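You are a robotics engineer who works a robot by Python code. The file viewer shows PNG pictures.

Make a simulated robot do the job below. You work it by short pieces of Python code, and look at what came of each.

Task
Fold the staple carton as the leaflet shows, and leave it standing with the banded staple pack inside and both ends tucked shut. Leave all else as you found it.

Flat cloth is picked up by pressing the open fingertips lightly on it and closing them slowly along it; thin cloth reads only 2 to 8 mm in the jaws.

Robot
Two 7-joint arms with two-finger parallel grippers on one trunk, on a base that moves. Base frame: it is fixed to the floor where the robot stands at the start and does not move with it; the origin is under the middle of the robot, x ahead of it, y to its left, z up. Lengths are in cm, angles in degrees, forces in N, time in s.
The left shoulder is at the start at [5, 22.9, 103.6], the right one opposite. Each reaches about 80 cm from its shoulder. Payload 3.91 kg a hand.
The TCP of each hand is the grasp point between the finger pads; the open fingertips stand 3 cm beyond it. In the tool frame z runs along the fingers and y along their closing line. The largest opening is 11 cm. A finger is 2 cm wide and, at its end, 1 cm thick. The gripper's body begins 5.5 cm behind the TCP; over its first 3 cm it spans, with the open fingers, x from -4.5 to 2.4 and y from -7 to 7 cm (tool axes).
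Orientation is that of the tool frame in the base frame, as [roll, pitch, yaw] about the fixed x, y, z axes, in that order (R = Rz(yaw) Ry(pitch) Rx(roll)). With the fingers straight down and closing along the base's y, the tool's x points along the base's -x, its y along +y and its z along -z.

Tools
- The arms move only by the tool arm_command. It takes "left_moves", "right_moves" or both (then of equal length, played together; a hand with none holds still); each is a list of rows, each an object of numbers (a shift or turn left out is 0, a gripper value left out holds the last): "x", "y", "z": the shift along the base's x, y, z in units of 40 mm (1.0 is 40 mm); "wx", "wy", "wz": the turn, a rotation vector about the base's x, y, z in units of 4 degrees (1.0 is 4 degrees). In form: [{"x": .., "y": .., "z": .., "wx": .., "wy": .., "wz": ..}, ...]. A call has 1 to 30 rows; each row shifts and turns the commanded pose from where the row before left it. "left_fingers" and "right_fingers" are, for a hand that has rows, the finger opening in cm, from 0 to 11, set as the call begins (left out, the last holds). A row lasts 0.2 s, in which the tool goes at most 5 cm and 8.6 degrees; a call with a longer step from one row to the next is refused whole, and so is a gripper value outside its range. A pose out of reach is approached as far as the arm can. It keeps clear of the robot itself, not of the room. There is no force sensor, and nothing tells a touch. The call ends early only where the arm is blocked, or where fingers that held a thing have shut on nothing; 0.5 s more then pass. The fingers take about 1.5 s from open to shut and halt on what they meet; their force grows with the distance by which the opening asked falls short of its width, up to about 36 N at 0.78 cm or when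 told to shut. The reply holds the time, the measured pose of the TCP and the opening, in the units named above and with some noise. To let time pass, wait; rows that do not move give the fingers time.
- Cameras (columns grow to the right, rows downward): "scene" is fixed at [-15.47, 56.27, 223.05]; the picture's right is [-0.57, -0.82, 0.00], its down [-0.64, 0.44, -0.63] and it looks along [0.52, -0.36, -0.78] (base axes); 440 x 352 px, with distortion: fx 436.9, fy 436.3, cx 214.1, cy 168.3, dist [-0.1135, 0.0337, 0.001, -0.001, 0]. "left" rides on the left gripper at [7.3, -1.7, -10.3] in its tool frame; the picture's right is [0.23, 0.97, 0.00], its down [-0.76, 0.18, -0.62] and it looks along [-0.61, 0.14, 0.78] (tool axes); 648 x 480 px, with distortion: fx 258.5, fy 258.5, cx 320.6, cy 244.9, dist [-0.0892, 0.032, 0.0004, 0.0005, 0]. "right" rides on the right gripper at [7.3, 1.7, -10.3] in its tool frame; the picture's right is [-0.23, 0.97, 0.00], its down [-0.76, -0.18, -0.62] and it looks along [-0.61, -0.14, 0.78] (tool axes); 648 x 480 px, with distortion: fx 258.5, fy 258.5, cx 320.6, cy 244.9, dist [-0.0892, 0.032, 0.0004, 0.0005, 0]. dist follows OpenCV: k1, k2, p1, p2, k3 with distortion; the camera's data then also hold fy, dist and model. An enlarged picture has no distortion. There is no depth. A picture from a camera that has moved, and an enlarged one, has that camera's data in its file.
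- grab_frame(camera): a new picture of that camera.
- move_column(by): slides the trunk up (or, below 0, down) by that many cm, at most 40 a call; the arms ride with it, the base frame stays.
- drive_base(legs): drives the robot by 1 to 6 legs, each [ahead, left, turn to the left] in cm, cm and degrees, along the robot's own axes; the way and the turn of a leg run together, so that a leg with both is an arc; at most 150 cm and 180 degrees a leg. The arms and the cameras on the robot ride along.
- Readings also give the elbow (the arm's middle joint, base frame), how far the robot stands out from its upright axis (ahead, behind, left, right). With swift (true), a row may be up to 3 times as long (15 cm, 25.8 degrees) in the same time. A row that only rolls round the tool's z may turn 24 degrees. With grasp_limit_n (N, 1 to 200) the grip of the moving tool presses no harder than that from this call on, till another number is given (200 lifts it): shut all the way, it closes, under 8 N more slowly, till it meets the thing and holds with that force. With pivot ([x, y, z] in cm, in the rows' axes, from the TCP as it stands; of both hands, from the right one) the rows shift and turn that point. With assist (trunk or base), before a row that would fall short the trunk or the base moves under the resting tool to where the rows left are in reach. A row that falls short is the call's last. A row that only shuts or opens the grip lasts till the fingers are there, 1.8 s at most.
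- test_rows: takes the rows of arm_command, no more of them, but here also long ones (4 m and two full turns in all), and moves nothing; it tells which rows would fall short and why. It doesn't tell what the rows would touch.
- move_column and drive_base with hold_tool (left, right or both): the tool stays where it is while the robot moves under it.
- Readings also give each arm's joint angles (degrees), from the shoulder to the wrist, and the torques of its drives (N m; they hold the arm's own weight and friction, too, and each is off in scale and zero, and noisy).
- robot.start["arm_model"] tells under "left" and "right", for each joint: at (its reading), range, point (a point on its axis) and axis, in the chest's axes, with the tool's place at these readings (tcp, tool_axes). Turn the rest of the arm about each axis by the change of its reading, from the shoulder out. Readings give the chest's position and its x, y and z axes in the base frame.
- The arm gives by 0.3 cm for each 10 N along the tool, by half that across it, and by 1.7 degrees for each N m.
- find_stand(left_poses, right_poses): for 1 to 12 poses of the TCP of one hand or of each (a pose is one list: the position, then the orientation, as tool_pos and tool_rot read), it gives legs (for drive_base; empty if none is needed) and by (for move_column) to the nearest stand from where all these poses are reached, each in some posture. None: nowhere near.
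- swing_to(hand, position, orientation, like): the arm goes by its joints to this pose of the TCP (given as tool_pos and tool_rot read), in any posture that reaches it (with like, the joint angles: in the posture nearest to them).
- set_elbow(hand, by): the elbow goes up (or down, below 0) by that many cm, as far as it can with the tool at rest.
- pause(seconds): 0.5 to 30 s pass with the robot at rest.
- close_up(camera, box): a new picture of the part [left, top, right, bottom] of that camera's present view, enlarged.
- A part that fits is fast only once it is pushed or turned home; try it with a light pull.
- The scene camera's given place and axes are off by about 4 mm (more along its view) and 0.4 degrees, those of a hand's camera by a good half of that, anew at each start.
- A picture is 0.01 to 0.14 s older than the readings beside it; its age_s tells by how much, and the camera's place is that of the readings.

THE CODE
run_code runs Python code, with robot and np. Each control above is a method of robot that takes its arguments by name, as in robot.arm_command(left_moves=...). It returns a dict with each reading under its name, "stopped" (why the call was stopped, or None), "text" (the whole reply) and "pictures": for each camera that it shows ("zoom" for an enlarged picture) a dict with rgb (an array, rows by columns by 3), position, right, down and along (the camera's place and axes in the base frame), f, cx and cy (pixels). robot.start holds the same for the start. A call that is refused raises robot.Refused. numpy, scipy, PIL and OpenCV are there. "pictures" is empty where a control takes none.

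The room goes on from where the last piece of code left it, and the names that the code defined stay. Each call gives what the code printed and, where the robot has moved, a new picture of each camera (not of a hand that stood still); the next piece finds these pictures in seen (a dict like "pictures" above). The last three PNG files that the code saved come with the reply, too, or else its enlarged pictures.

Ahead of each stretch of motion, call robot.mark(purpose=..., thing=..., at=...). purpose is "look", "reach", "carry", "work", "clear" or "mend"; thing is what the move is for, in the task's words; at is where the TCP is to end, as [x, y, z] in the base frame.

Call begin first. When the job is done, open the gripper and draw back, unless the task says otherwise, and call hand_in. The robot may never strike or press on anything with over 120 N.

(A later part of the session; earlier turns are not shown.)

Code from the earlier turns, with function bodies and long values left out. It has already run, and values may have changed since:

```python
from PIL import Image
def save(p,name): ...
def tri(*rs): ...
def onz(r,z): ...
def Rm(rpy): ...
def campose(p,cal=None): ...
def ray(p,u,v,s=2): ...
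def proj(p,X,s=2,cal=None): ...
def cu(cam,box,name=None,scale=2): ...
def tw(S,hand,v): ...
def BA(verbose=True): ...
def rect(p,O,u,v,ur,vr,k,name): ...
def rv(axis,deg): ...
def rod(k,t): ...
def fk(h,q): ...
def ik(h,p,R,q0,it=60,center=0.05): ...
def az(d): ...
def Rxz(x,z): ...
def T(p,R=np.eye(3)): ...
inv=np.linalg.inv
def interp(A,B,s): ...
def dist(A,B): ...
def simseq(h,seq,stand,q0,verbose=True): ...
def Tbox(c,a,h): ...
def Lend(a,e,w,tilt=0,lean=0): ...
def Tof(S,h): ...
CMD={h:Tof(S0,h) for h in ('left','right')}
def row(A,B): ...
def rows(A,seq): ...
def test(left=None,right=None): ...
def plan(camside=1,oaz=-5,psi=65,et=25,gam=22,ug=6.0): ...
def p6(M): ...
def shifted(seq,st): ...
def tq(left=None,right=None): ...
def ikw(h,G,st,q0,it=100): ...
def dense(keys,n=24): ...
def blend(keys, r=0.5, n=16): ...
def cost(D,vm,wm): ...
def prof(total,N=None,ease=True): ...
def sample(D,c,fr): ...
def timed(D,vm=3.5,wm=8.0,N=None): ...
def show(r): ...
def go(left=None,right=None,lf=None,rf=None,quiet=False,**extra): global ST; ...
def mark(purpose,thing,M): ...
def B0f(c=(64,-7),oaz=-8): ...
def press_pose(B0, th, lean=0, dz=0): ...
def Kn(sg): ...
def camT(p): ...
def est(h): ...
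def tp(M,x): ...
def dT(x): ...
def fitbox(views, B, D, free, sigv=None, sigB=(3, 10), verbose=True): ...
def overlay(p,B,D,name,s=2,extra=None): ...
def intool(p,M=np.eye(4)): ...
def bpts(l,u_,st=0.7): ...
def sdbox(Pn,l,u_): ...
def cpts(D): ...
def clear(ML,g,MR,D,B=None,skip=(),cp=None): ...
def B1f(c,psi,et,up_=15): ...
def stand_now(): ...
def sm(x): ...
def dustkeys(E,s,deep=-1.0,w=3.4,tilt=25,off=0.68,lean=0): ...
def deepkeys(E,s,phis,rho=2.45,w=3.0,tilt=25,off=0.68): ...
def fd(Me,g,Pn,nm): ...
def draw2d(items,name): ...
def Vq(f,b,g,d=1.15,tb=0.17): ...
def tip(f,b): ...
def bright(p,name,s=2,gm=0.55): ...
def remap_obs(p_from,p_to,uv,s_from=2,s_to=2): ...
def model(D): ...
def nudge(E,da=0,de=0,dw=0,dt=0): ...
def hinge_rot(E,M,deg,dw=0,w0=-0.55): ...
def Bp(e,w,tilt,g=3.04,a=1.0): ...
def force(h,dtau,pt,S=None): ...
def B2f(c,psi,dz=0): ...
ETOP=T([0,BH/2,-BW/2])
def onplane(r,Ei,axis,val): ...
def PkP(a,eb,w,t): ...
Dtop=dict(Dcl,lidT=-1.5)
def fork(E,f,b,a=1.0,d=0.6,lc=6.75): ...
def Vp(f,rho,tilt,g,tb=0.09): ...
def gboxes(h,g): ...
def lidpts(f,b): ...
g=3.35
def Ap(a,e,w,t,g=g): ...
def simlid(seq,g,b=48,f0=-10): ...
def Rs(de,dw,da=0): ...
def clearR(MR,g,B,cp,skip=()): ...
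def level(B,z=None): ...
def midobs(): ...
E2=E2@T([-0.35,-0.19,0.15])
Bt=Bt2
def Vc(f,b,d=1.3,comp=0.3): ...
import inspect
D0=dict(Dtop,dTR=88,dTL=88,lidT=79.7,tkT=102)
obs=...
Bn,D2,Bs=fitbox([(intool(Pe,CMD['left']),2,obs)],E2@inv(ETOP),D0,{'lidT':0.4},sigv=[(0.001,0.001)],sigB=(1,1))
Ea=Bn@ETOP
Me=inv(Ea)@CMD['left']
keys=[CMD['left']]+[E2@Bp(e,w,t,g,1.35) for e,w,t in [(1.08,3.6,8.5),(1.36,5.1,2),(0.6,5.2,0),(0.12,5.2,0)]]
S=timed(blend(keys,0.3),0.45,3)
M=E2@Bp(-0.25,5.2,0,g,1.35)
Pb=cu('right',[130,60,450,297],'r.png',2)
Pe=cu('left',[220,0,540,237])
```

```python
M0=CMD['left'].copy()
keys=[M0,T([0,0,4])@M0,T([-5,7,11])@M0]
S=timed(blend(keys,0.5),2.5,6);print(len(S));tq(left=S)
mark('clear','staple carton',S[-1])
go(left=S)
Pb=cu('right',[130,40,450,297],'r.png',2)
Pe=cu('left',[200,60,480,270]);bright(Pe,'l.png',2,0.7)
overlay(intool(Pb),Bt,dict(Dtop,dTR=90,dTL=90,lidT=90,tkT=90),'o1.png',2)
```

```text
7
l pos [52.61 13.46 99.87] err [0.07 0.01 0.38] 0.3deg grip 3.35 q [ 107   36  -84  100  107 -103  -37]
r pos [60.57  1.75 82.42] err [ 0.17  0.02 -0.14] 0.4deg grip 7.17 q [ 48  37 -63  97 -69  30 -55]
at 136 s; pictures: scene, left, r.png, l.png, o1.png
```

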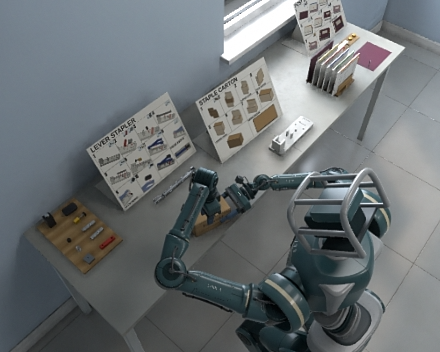

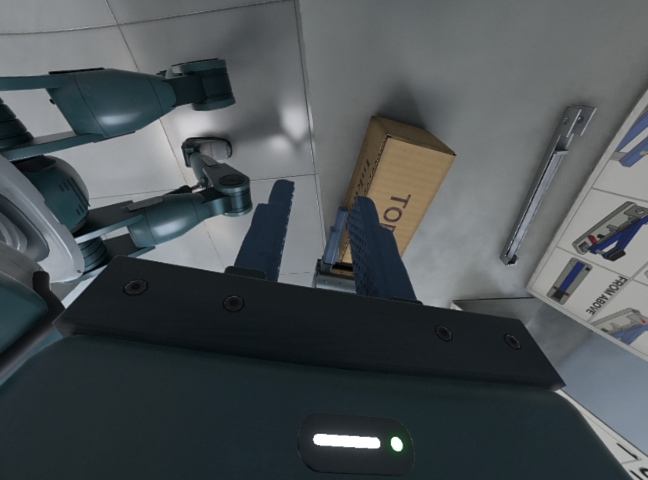

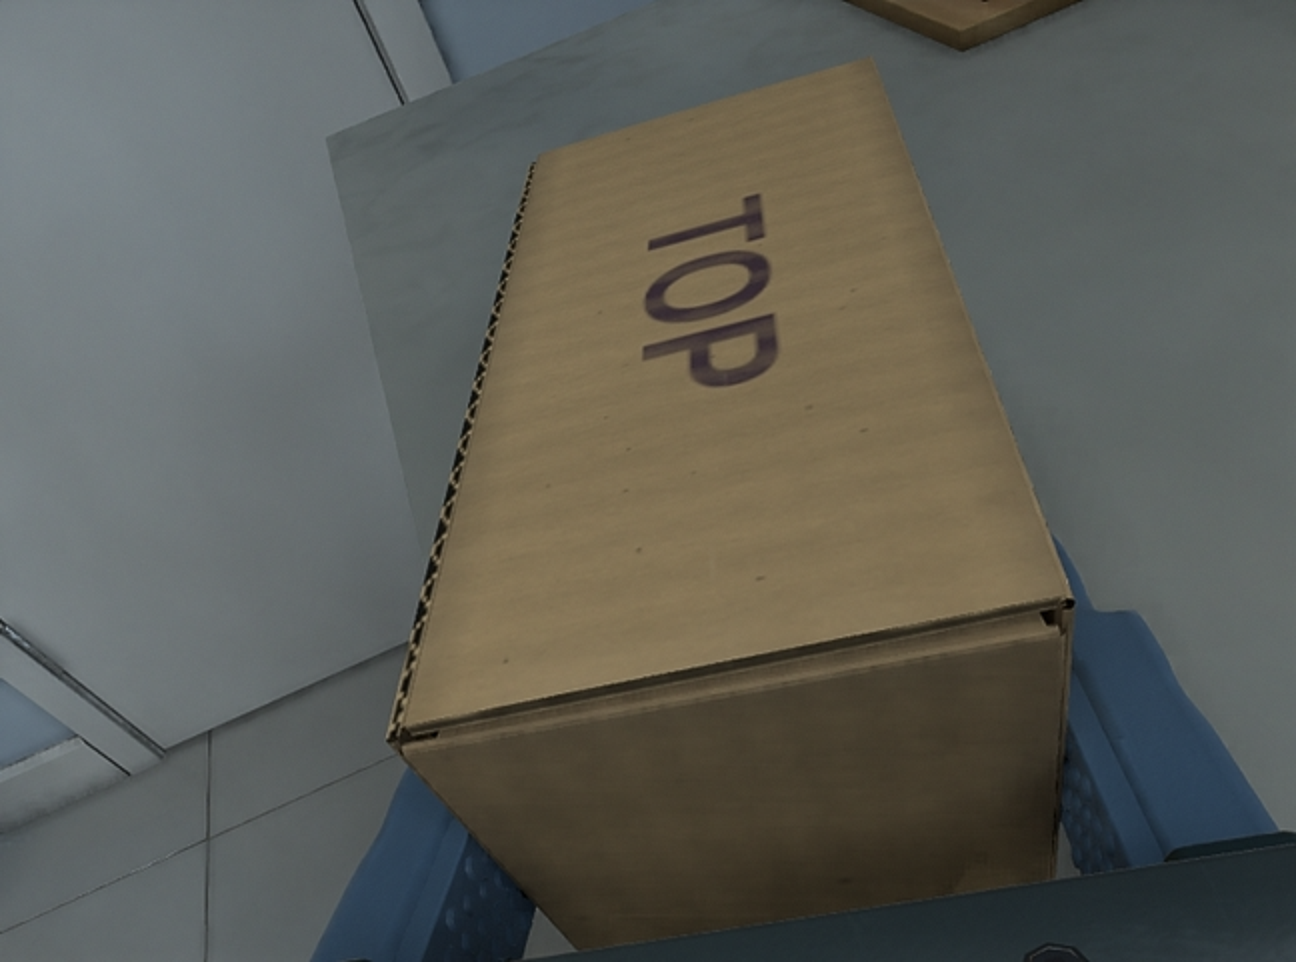

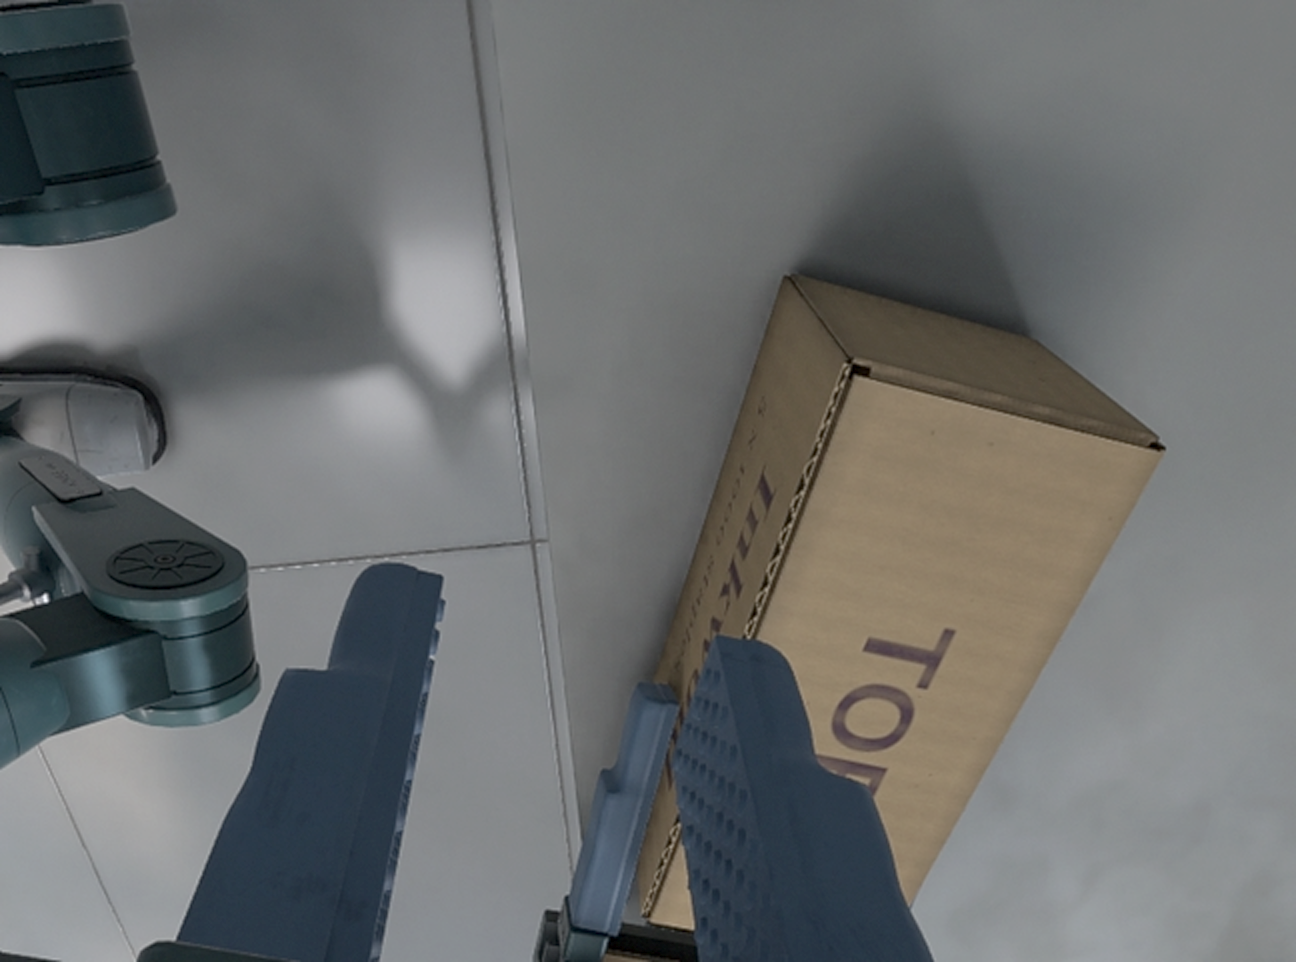

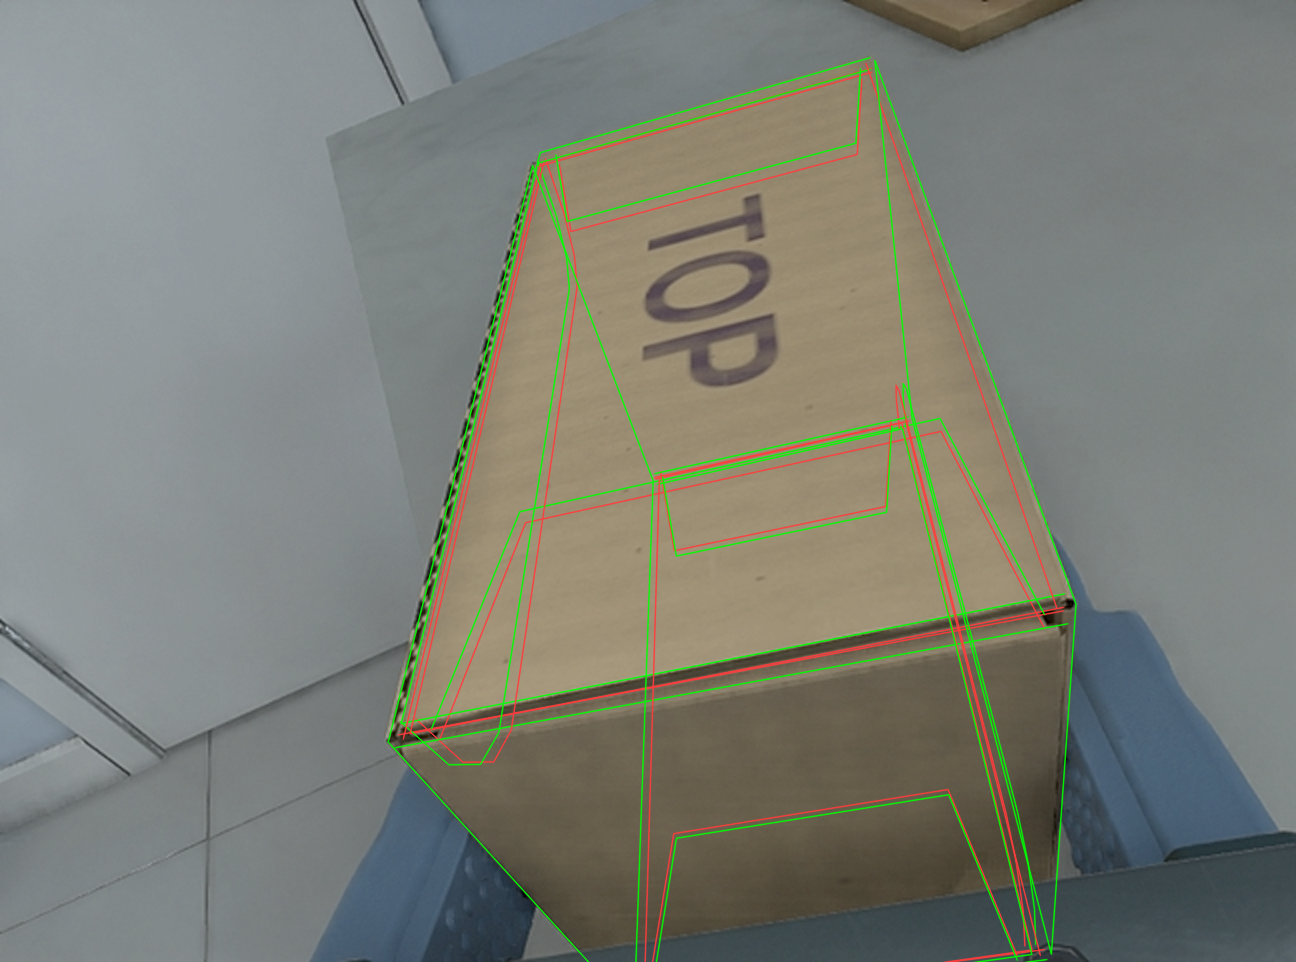

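```python
M0=CMD['right'].copy()
keys=[M0,T([0,0,1.0])@M0@T([0,0,-7]),T([-3,0,8])@M0@T([0,0,-12])]
S=timed(blend(keys,0.5),2.0,6);print(len(S));tq(right=S)
mark('clear','staple carton',S[-1])
go(right=[M0],rf=9.8)
go(right=S)
Pb=cu('right',[200,60,440,240],'r.png',2)
Pe=cu('left',[290,100,510,280]);bright(Pe,'l.png',2,0.7)
Ps=cu('scene',[160,160,260,240],'s.png',2)
```

```text
10
l pos [52.65 13.44 99.86] err [ 0.11 -0.01  0.37] 0.3deg grip 3.35 q [ 107   36  -84  100  107 -103  -37]
r pos [60.56  1.75 82.43] err [ 0.16  0.02 -0.13] 0.1deg grip 9.79 q [ 48  37 -63  97 -70  30 -56]
l pos [52.65 13.44 99.86] err [ 0.11 -0.01  0.37] 0.3deg grip 3.35 q [ 107   36  -84  100  107 -103  -37]
r pos [56.57 -9.9  93.75] err [ 0.08 -0.07  0.1 ] 0.1deg grip 9.79 q [ 50  62 -52 118 -57  36 -49]
at 140 s; pictures: scene, right, r.png, l.png, s.png
```

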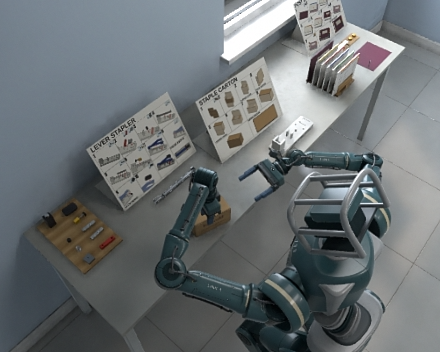

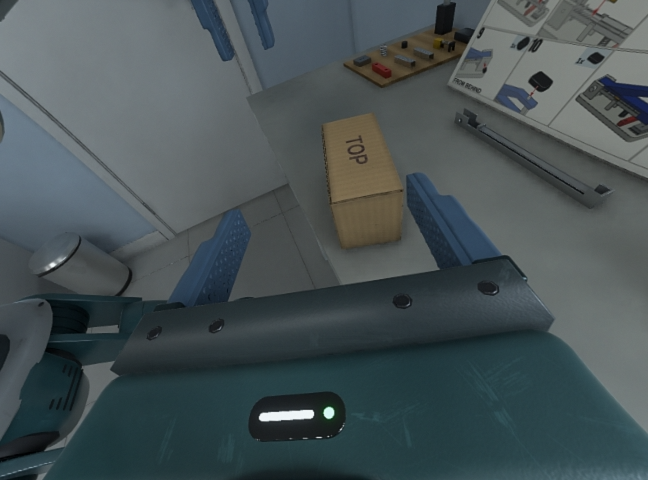

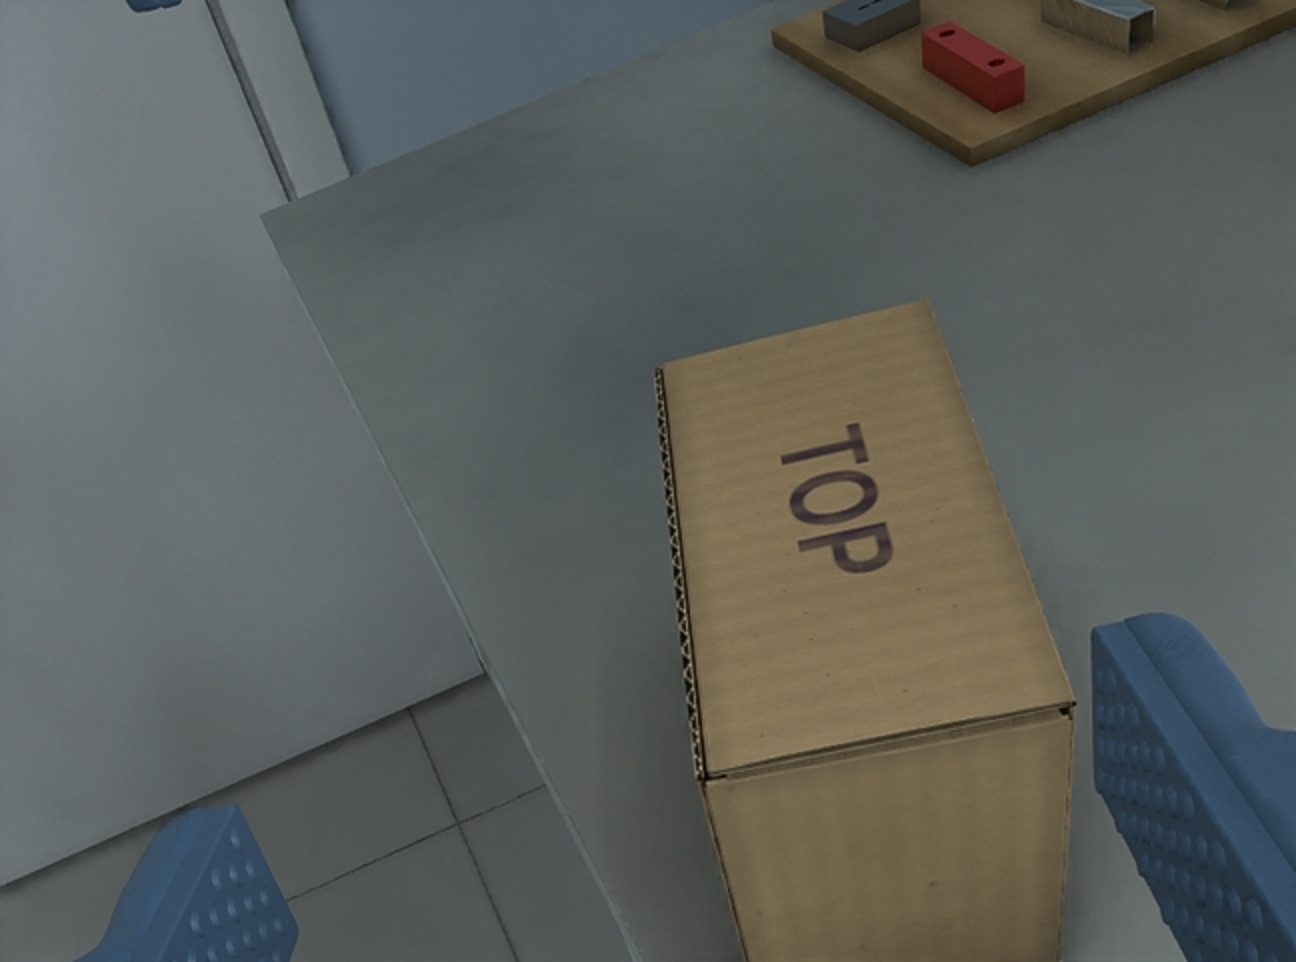

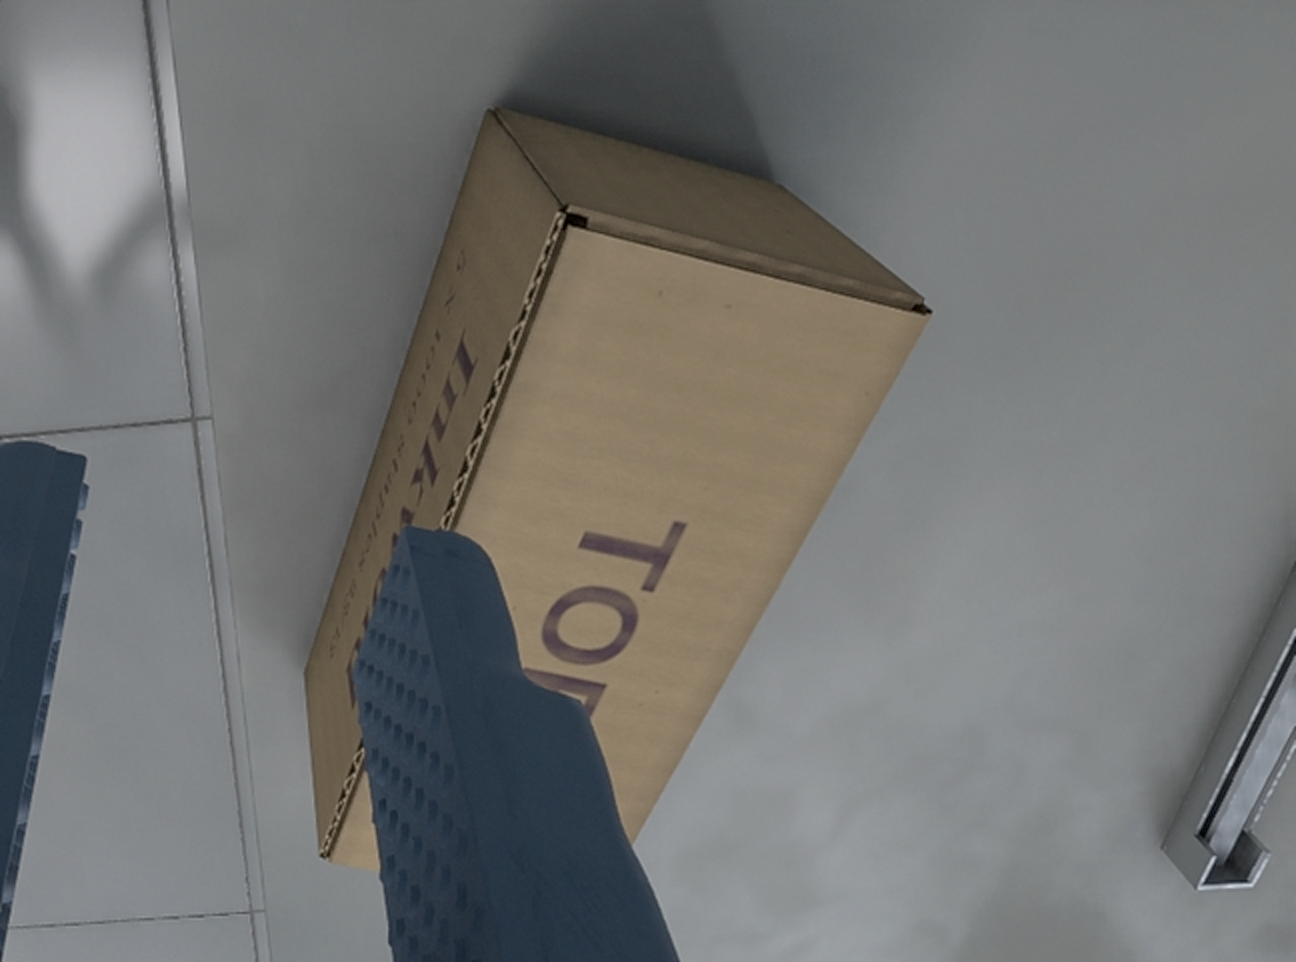

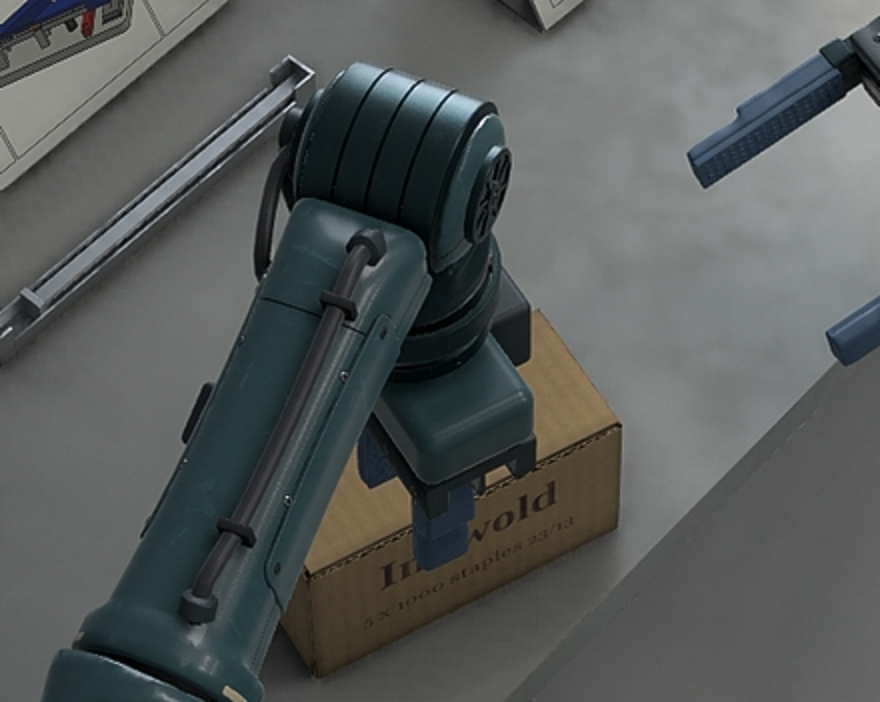

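```python
robot.pause(seconds=2)
Pb=cu('right',[270,100,480,258],'r.png',2)
Pl=cu('scene',[175,52,315,164],'lf.png',2.5)
a=np.asarray(robot.start['pictures']['scene']['rgb']).astype('uint8');b=np.asarray(robot.grab_frame(camera='scene')['pictures']['scene']['rgb']).astype('uint8')
Image.fromarray(np.hstack([a,b])).resize((1760,704),Image.BICUBIC).save('cmp.png')
```

```text
at 142 s; pictures: scene, r.png, lf.png, cmp.png
```

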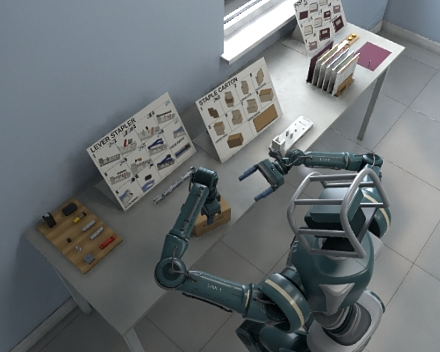

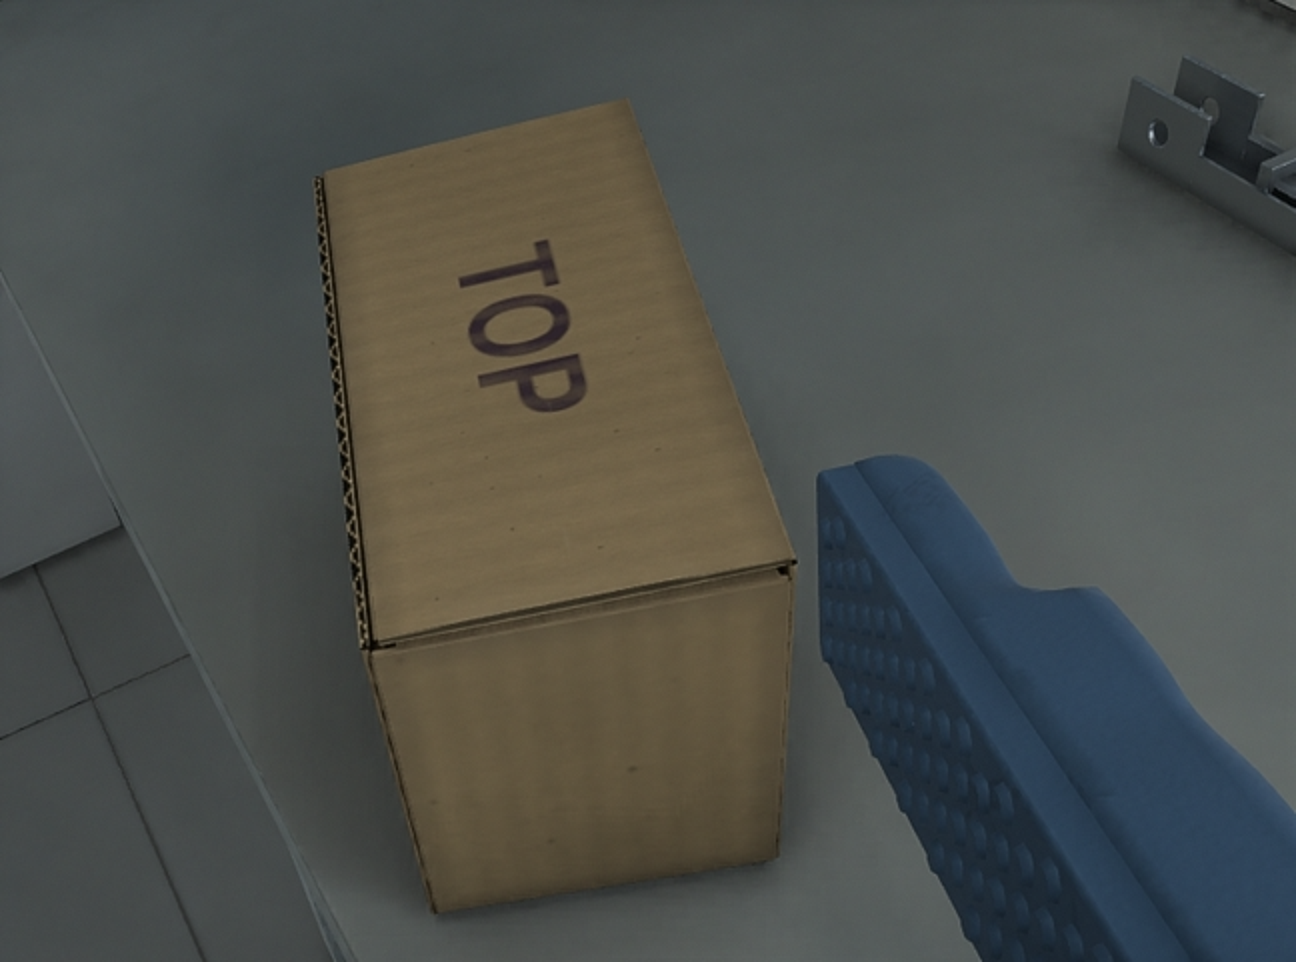

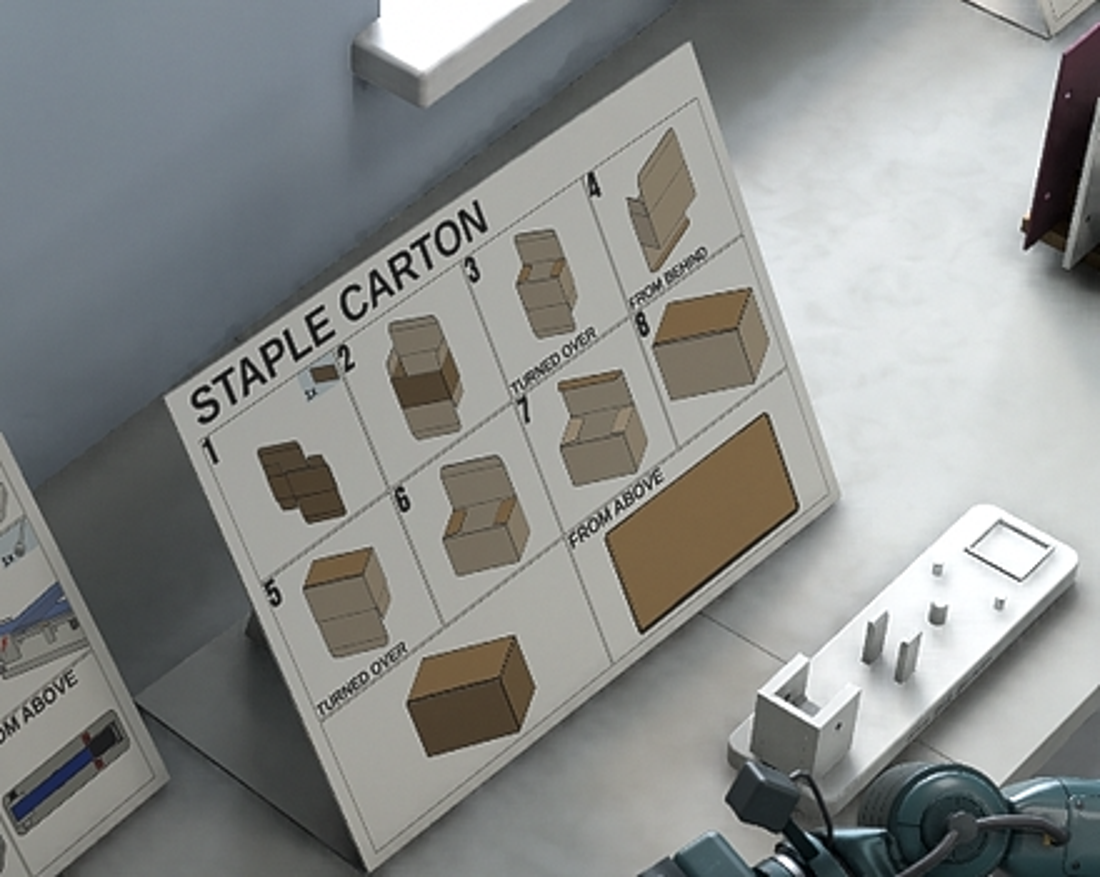

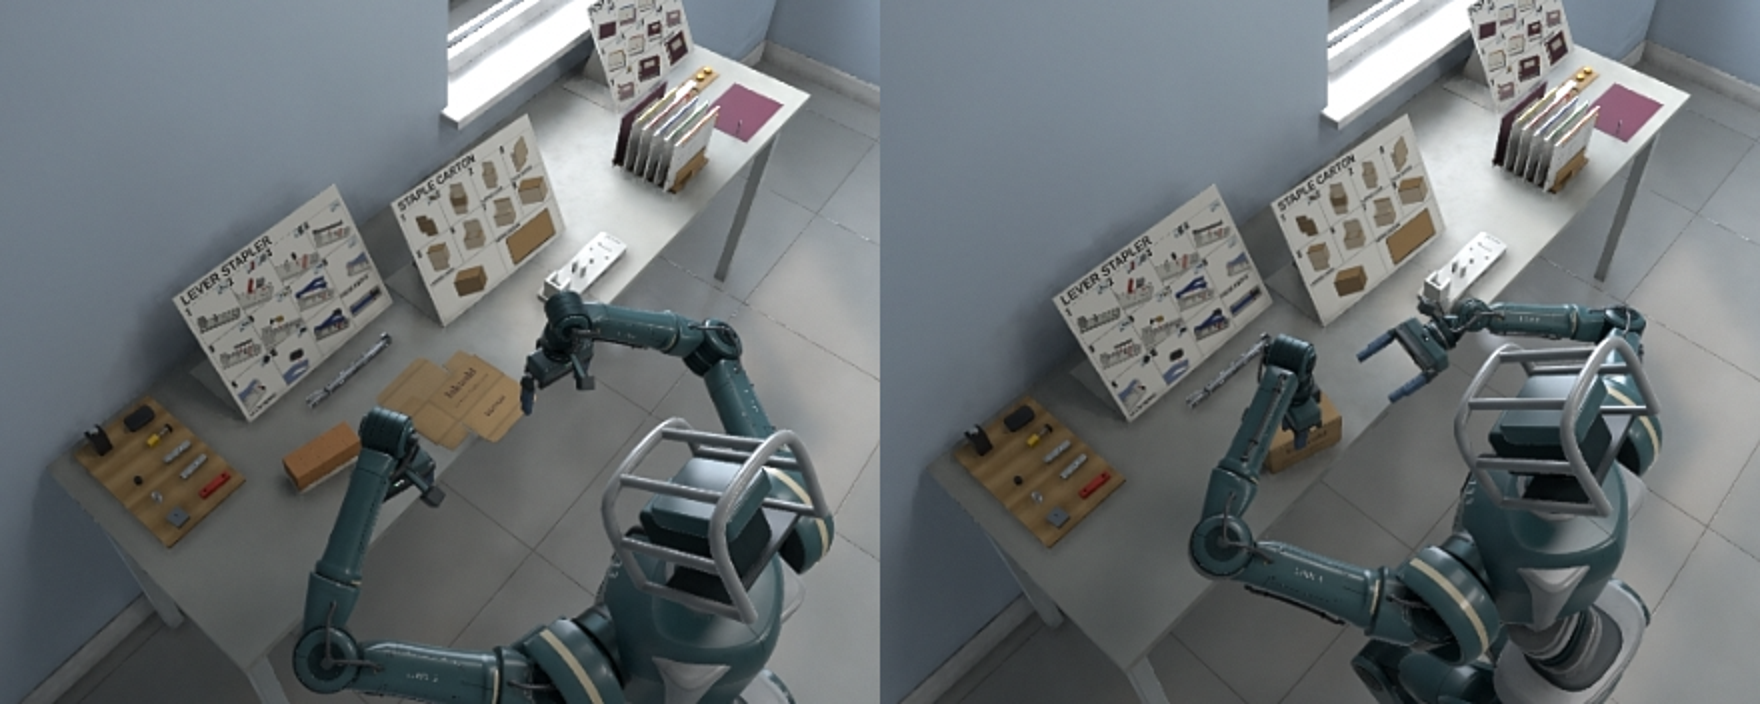

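Request:
hand_in()

```text
Handed in.
```

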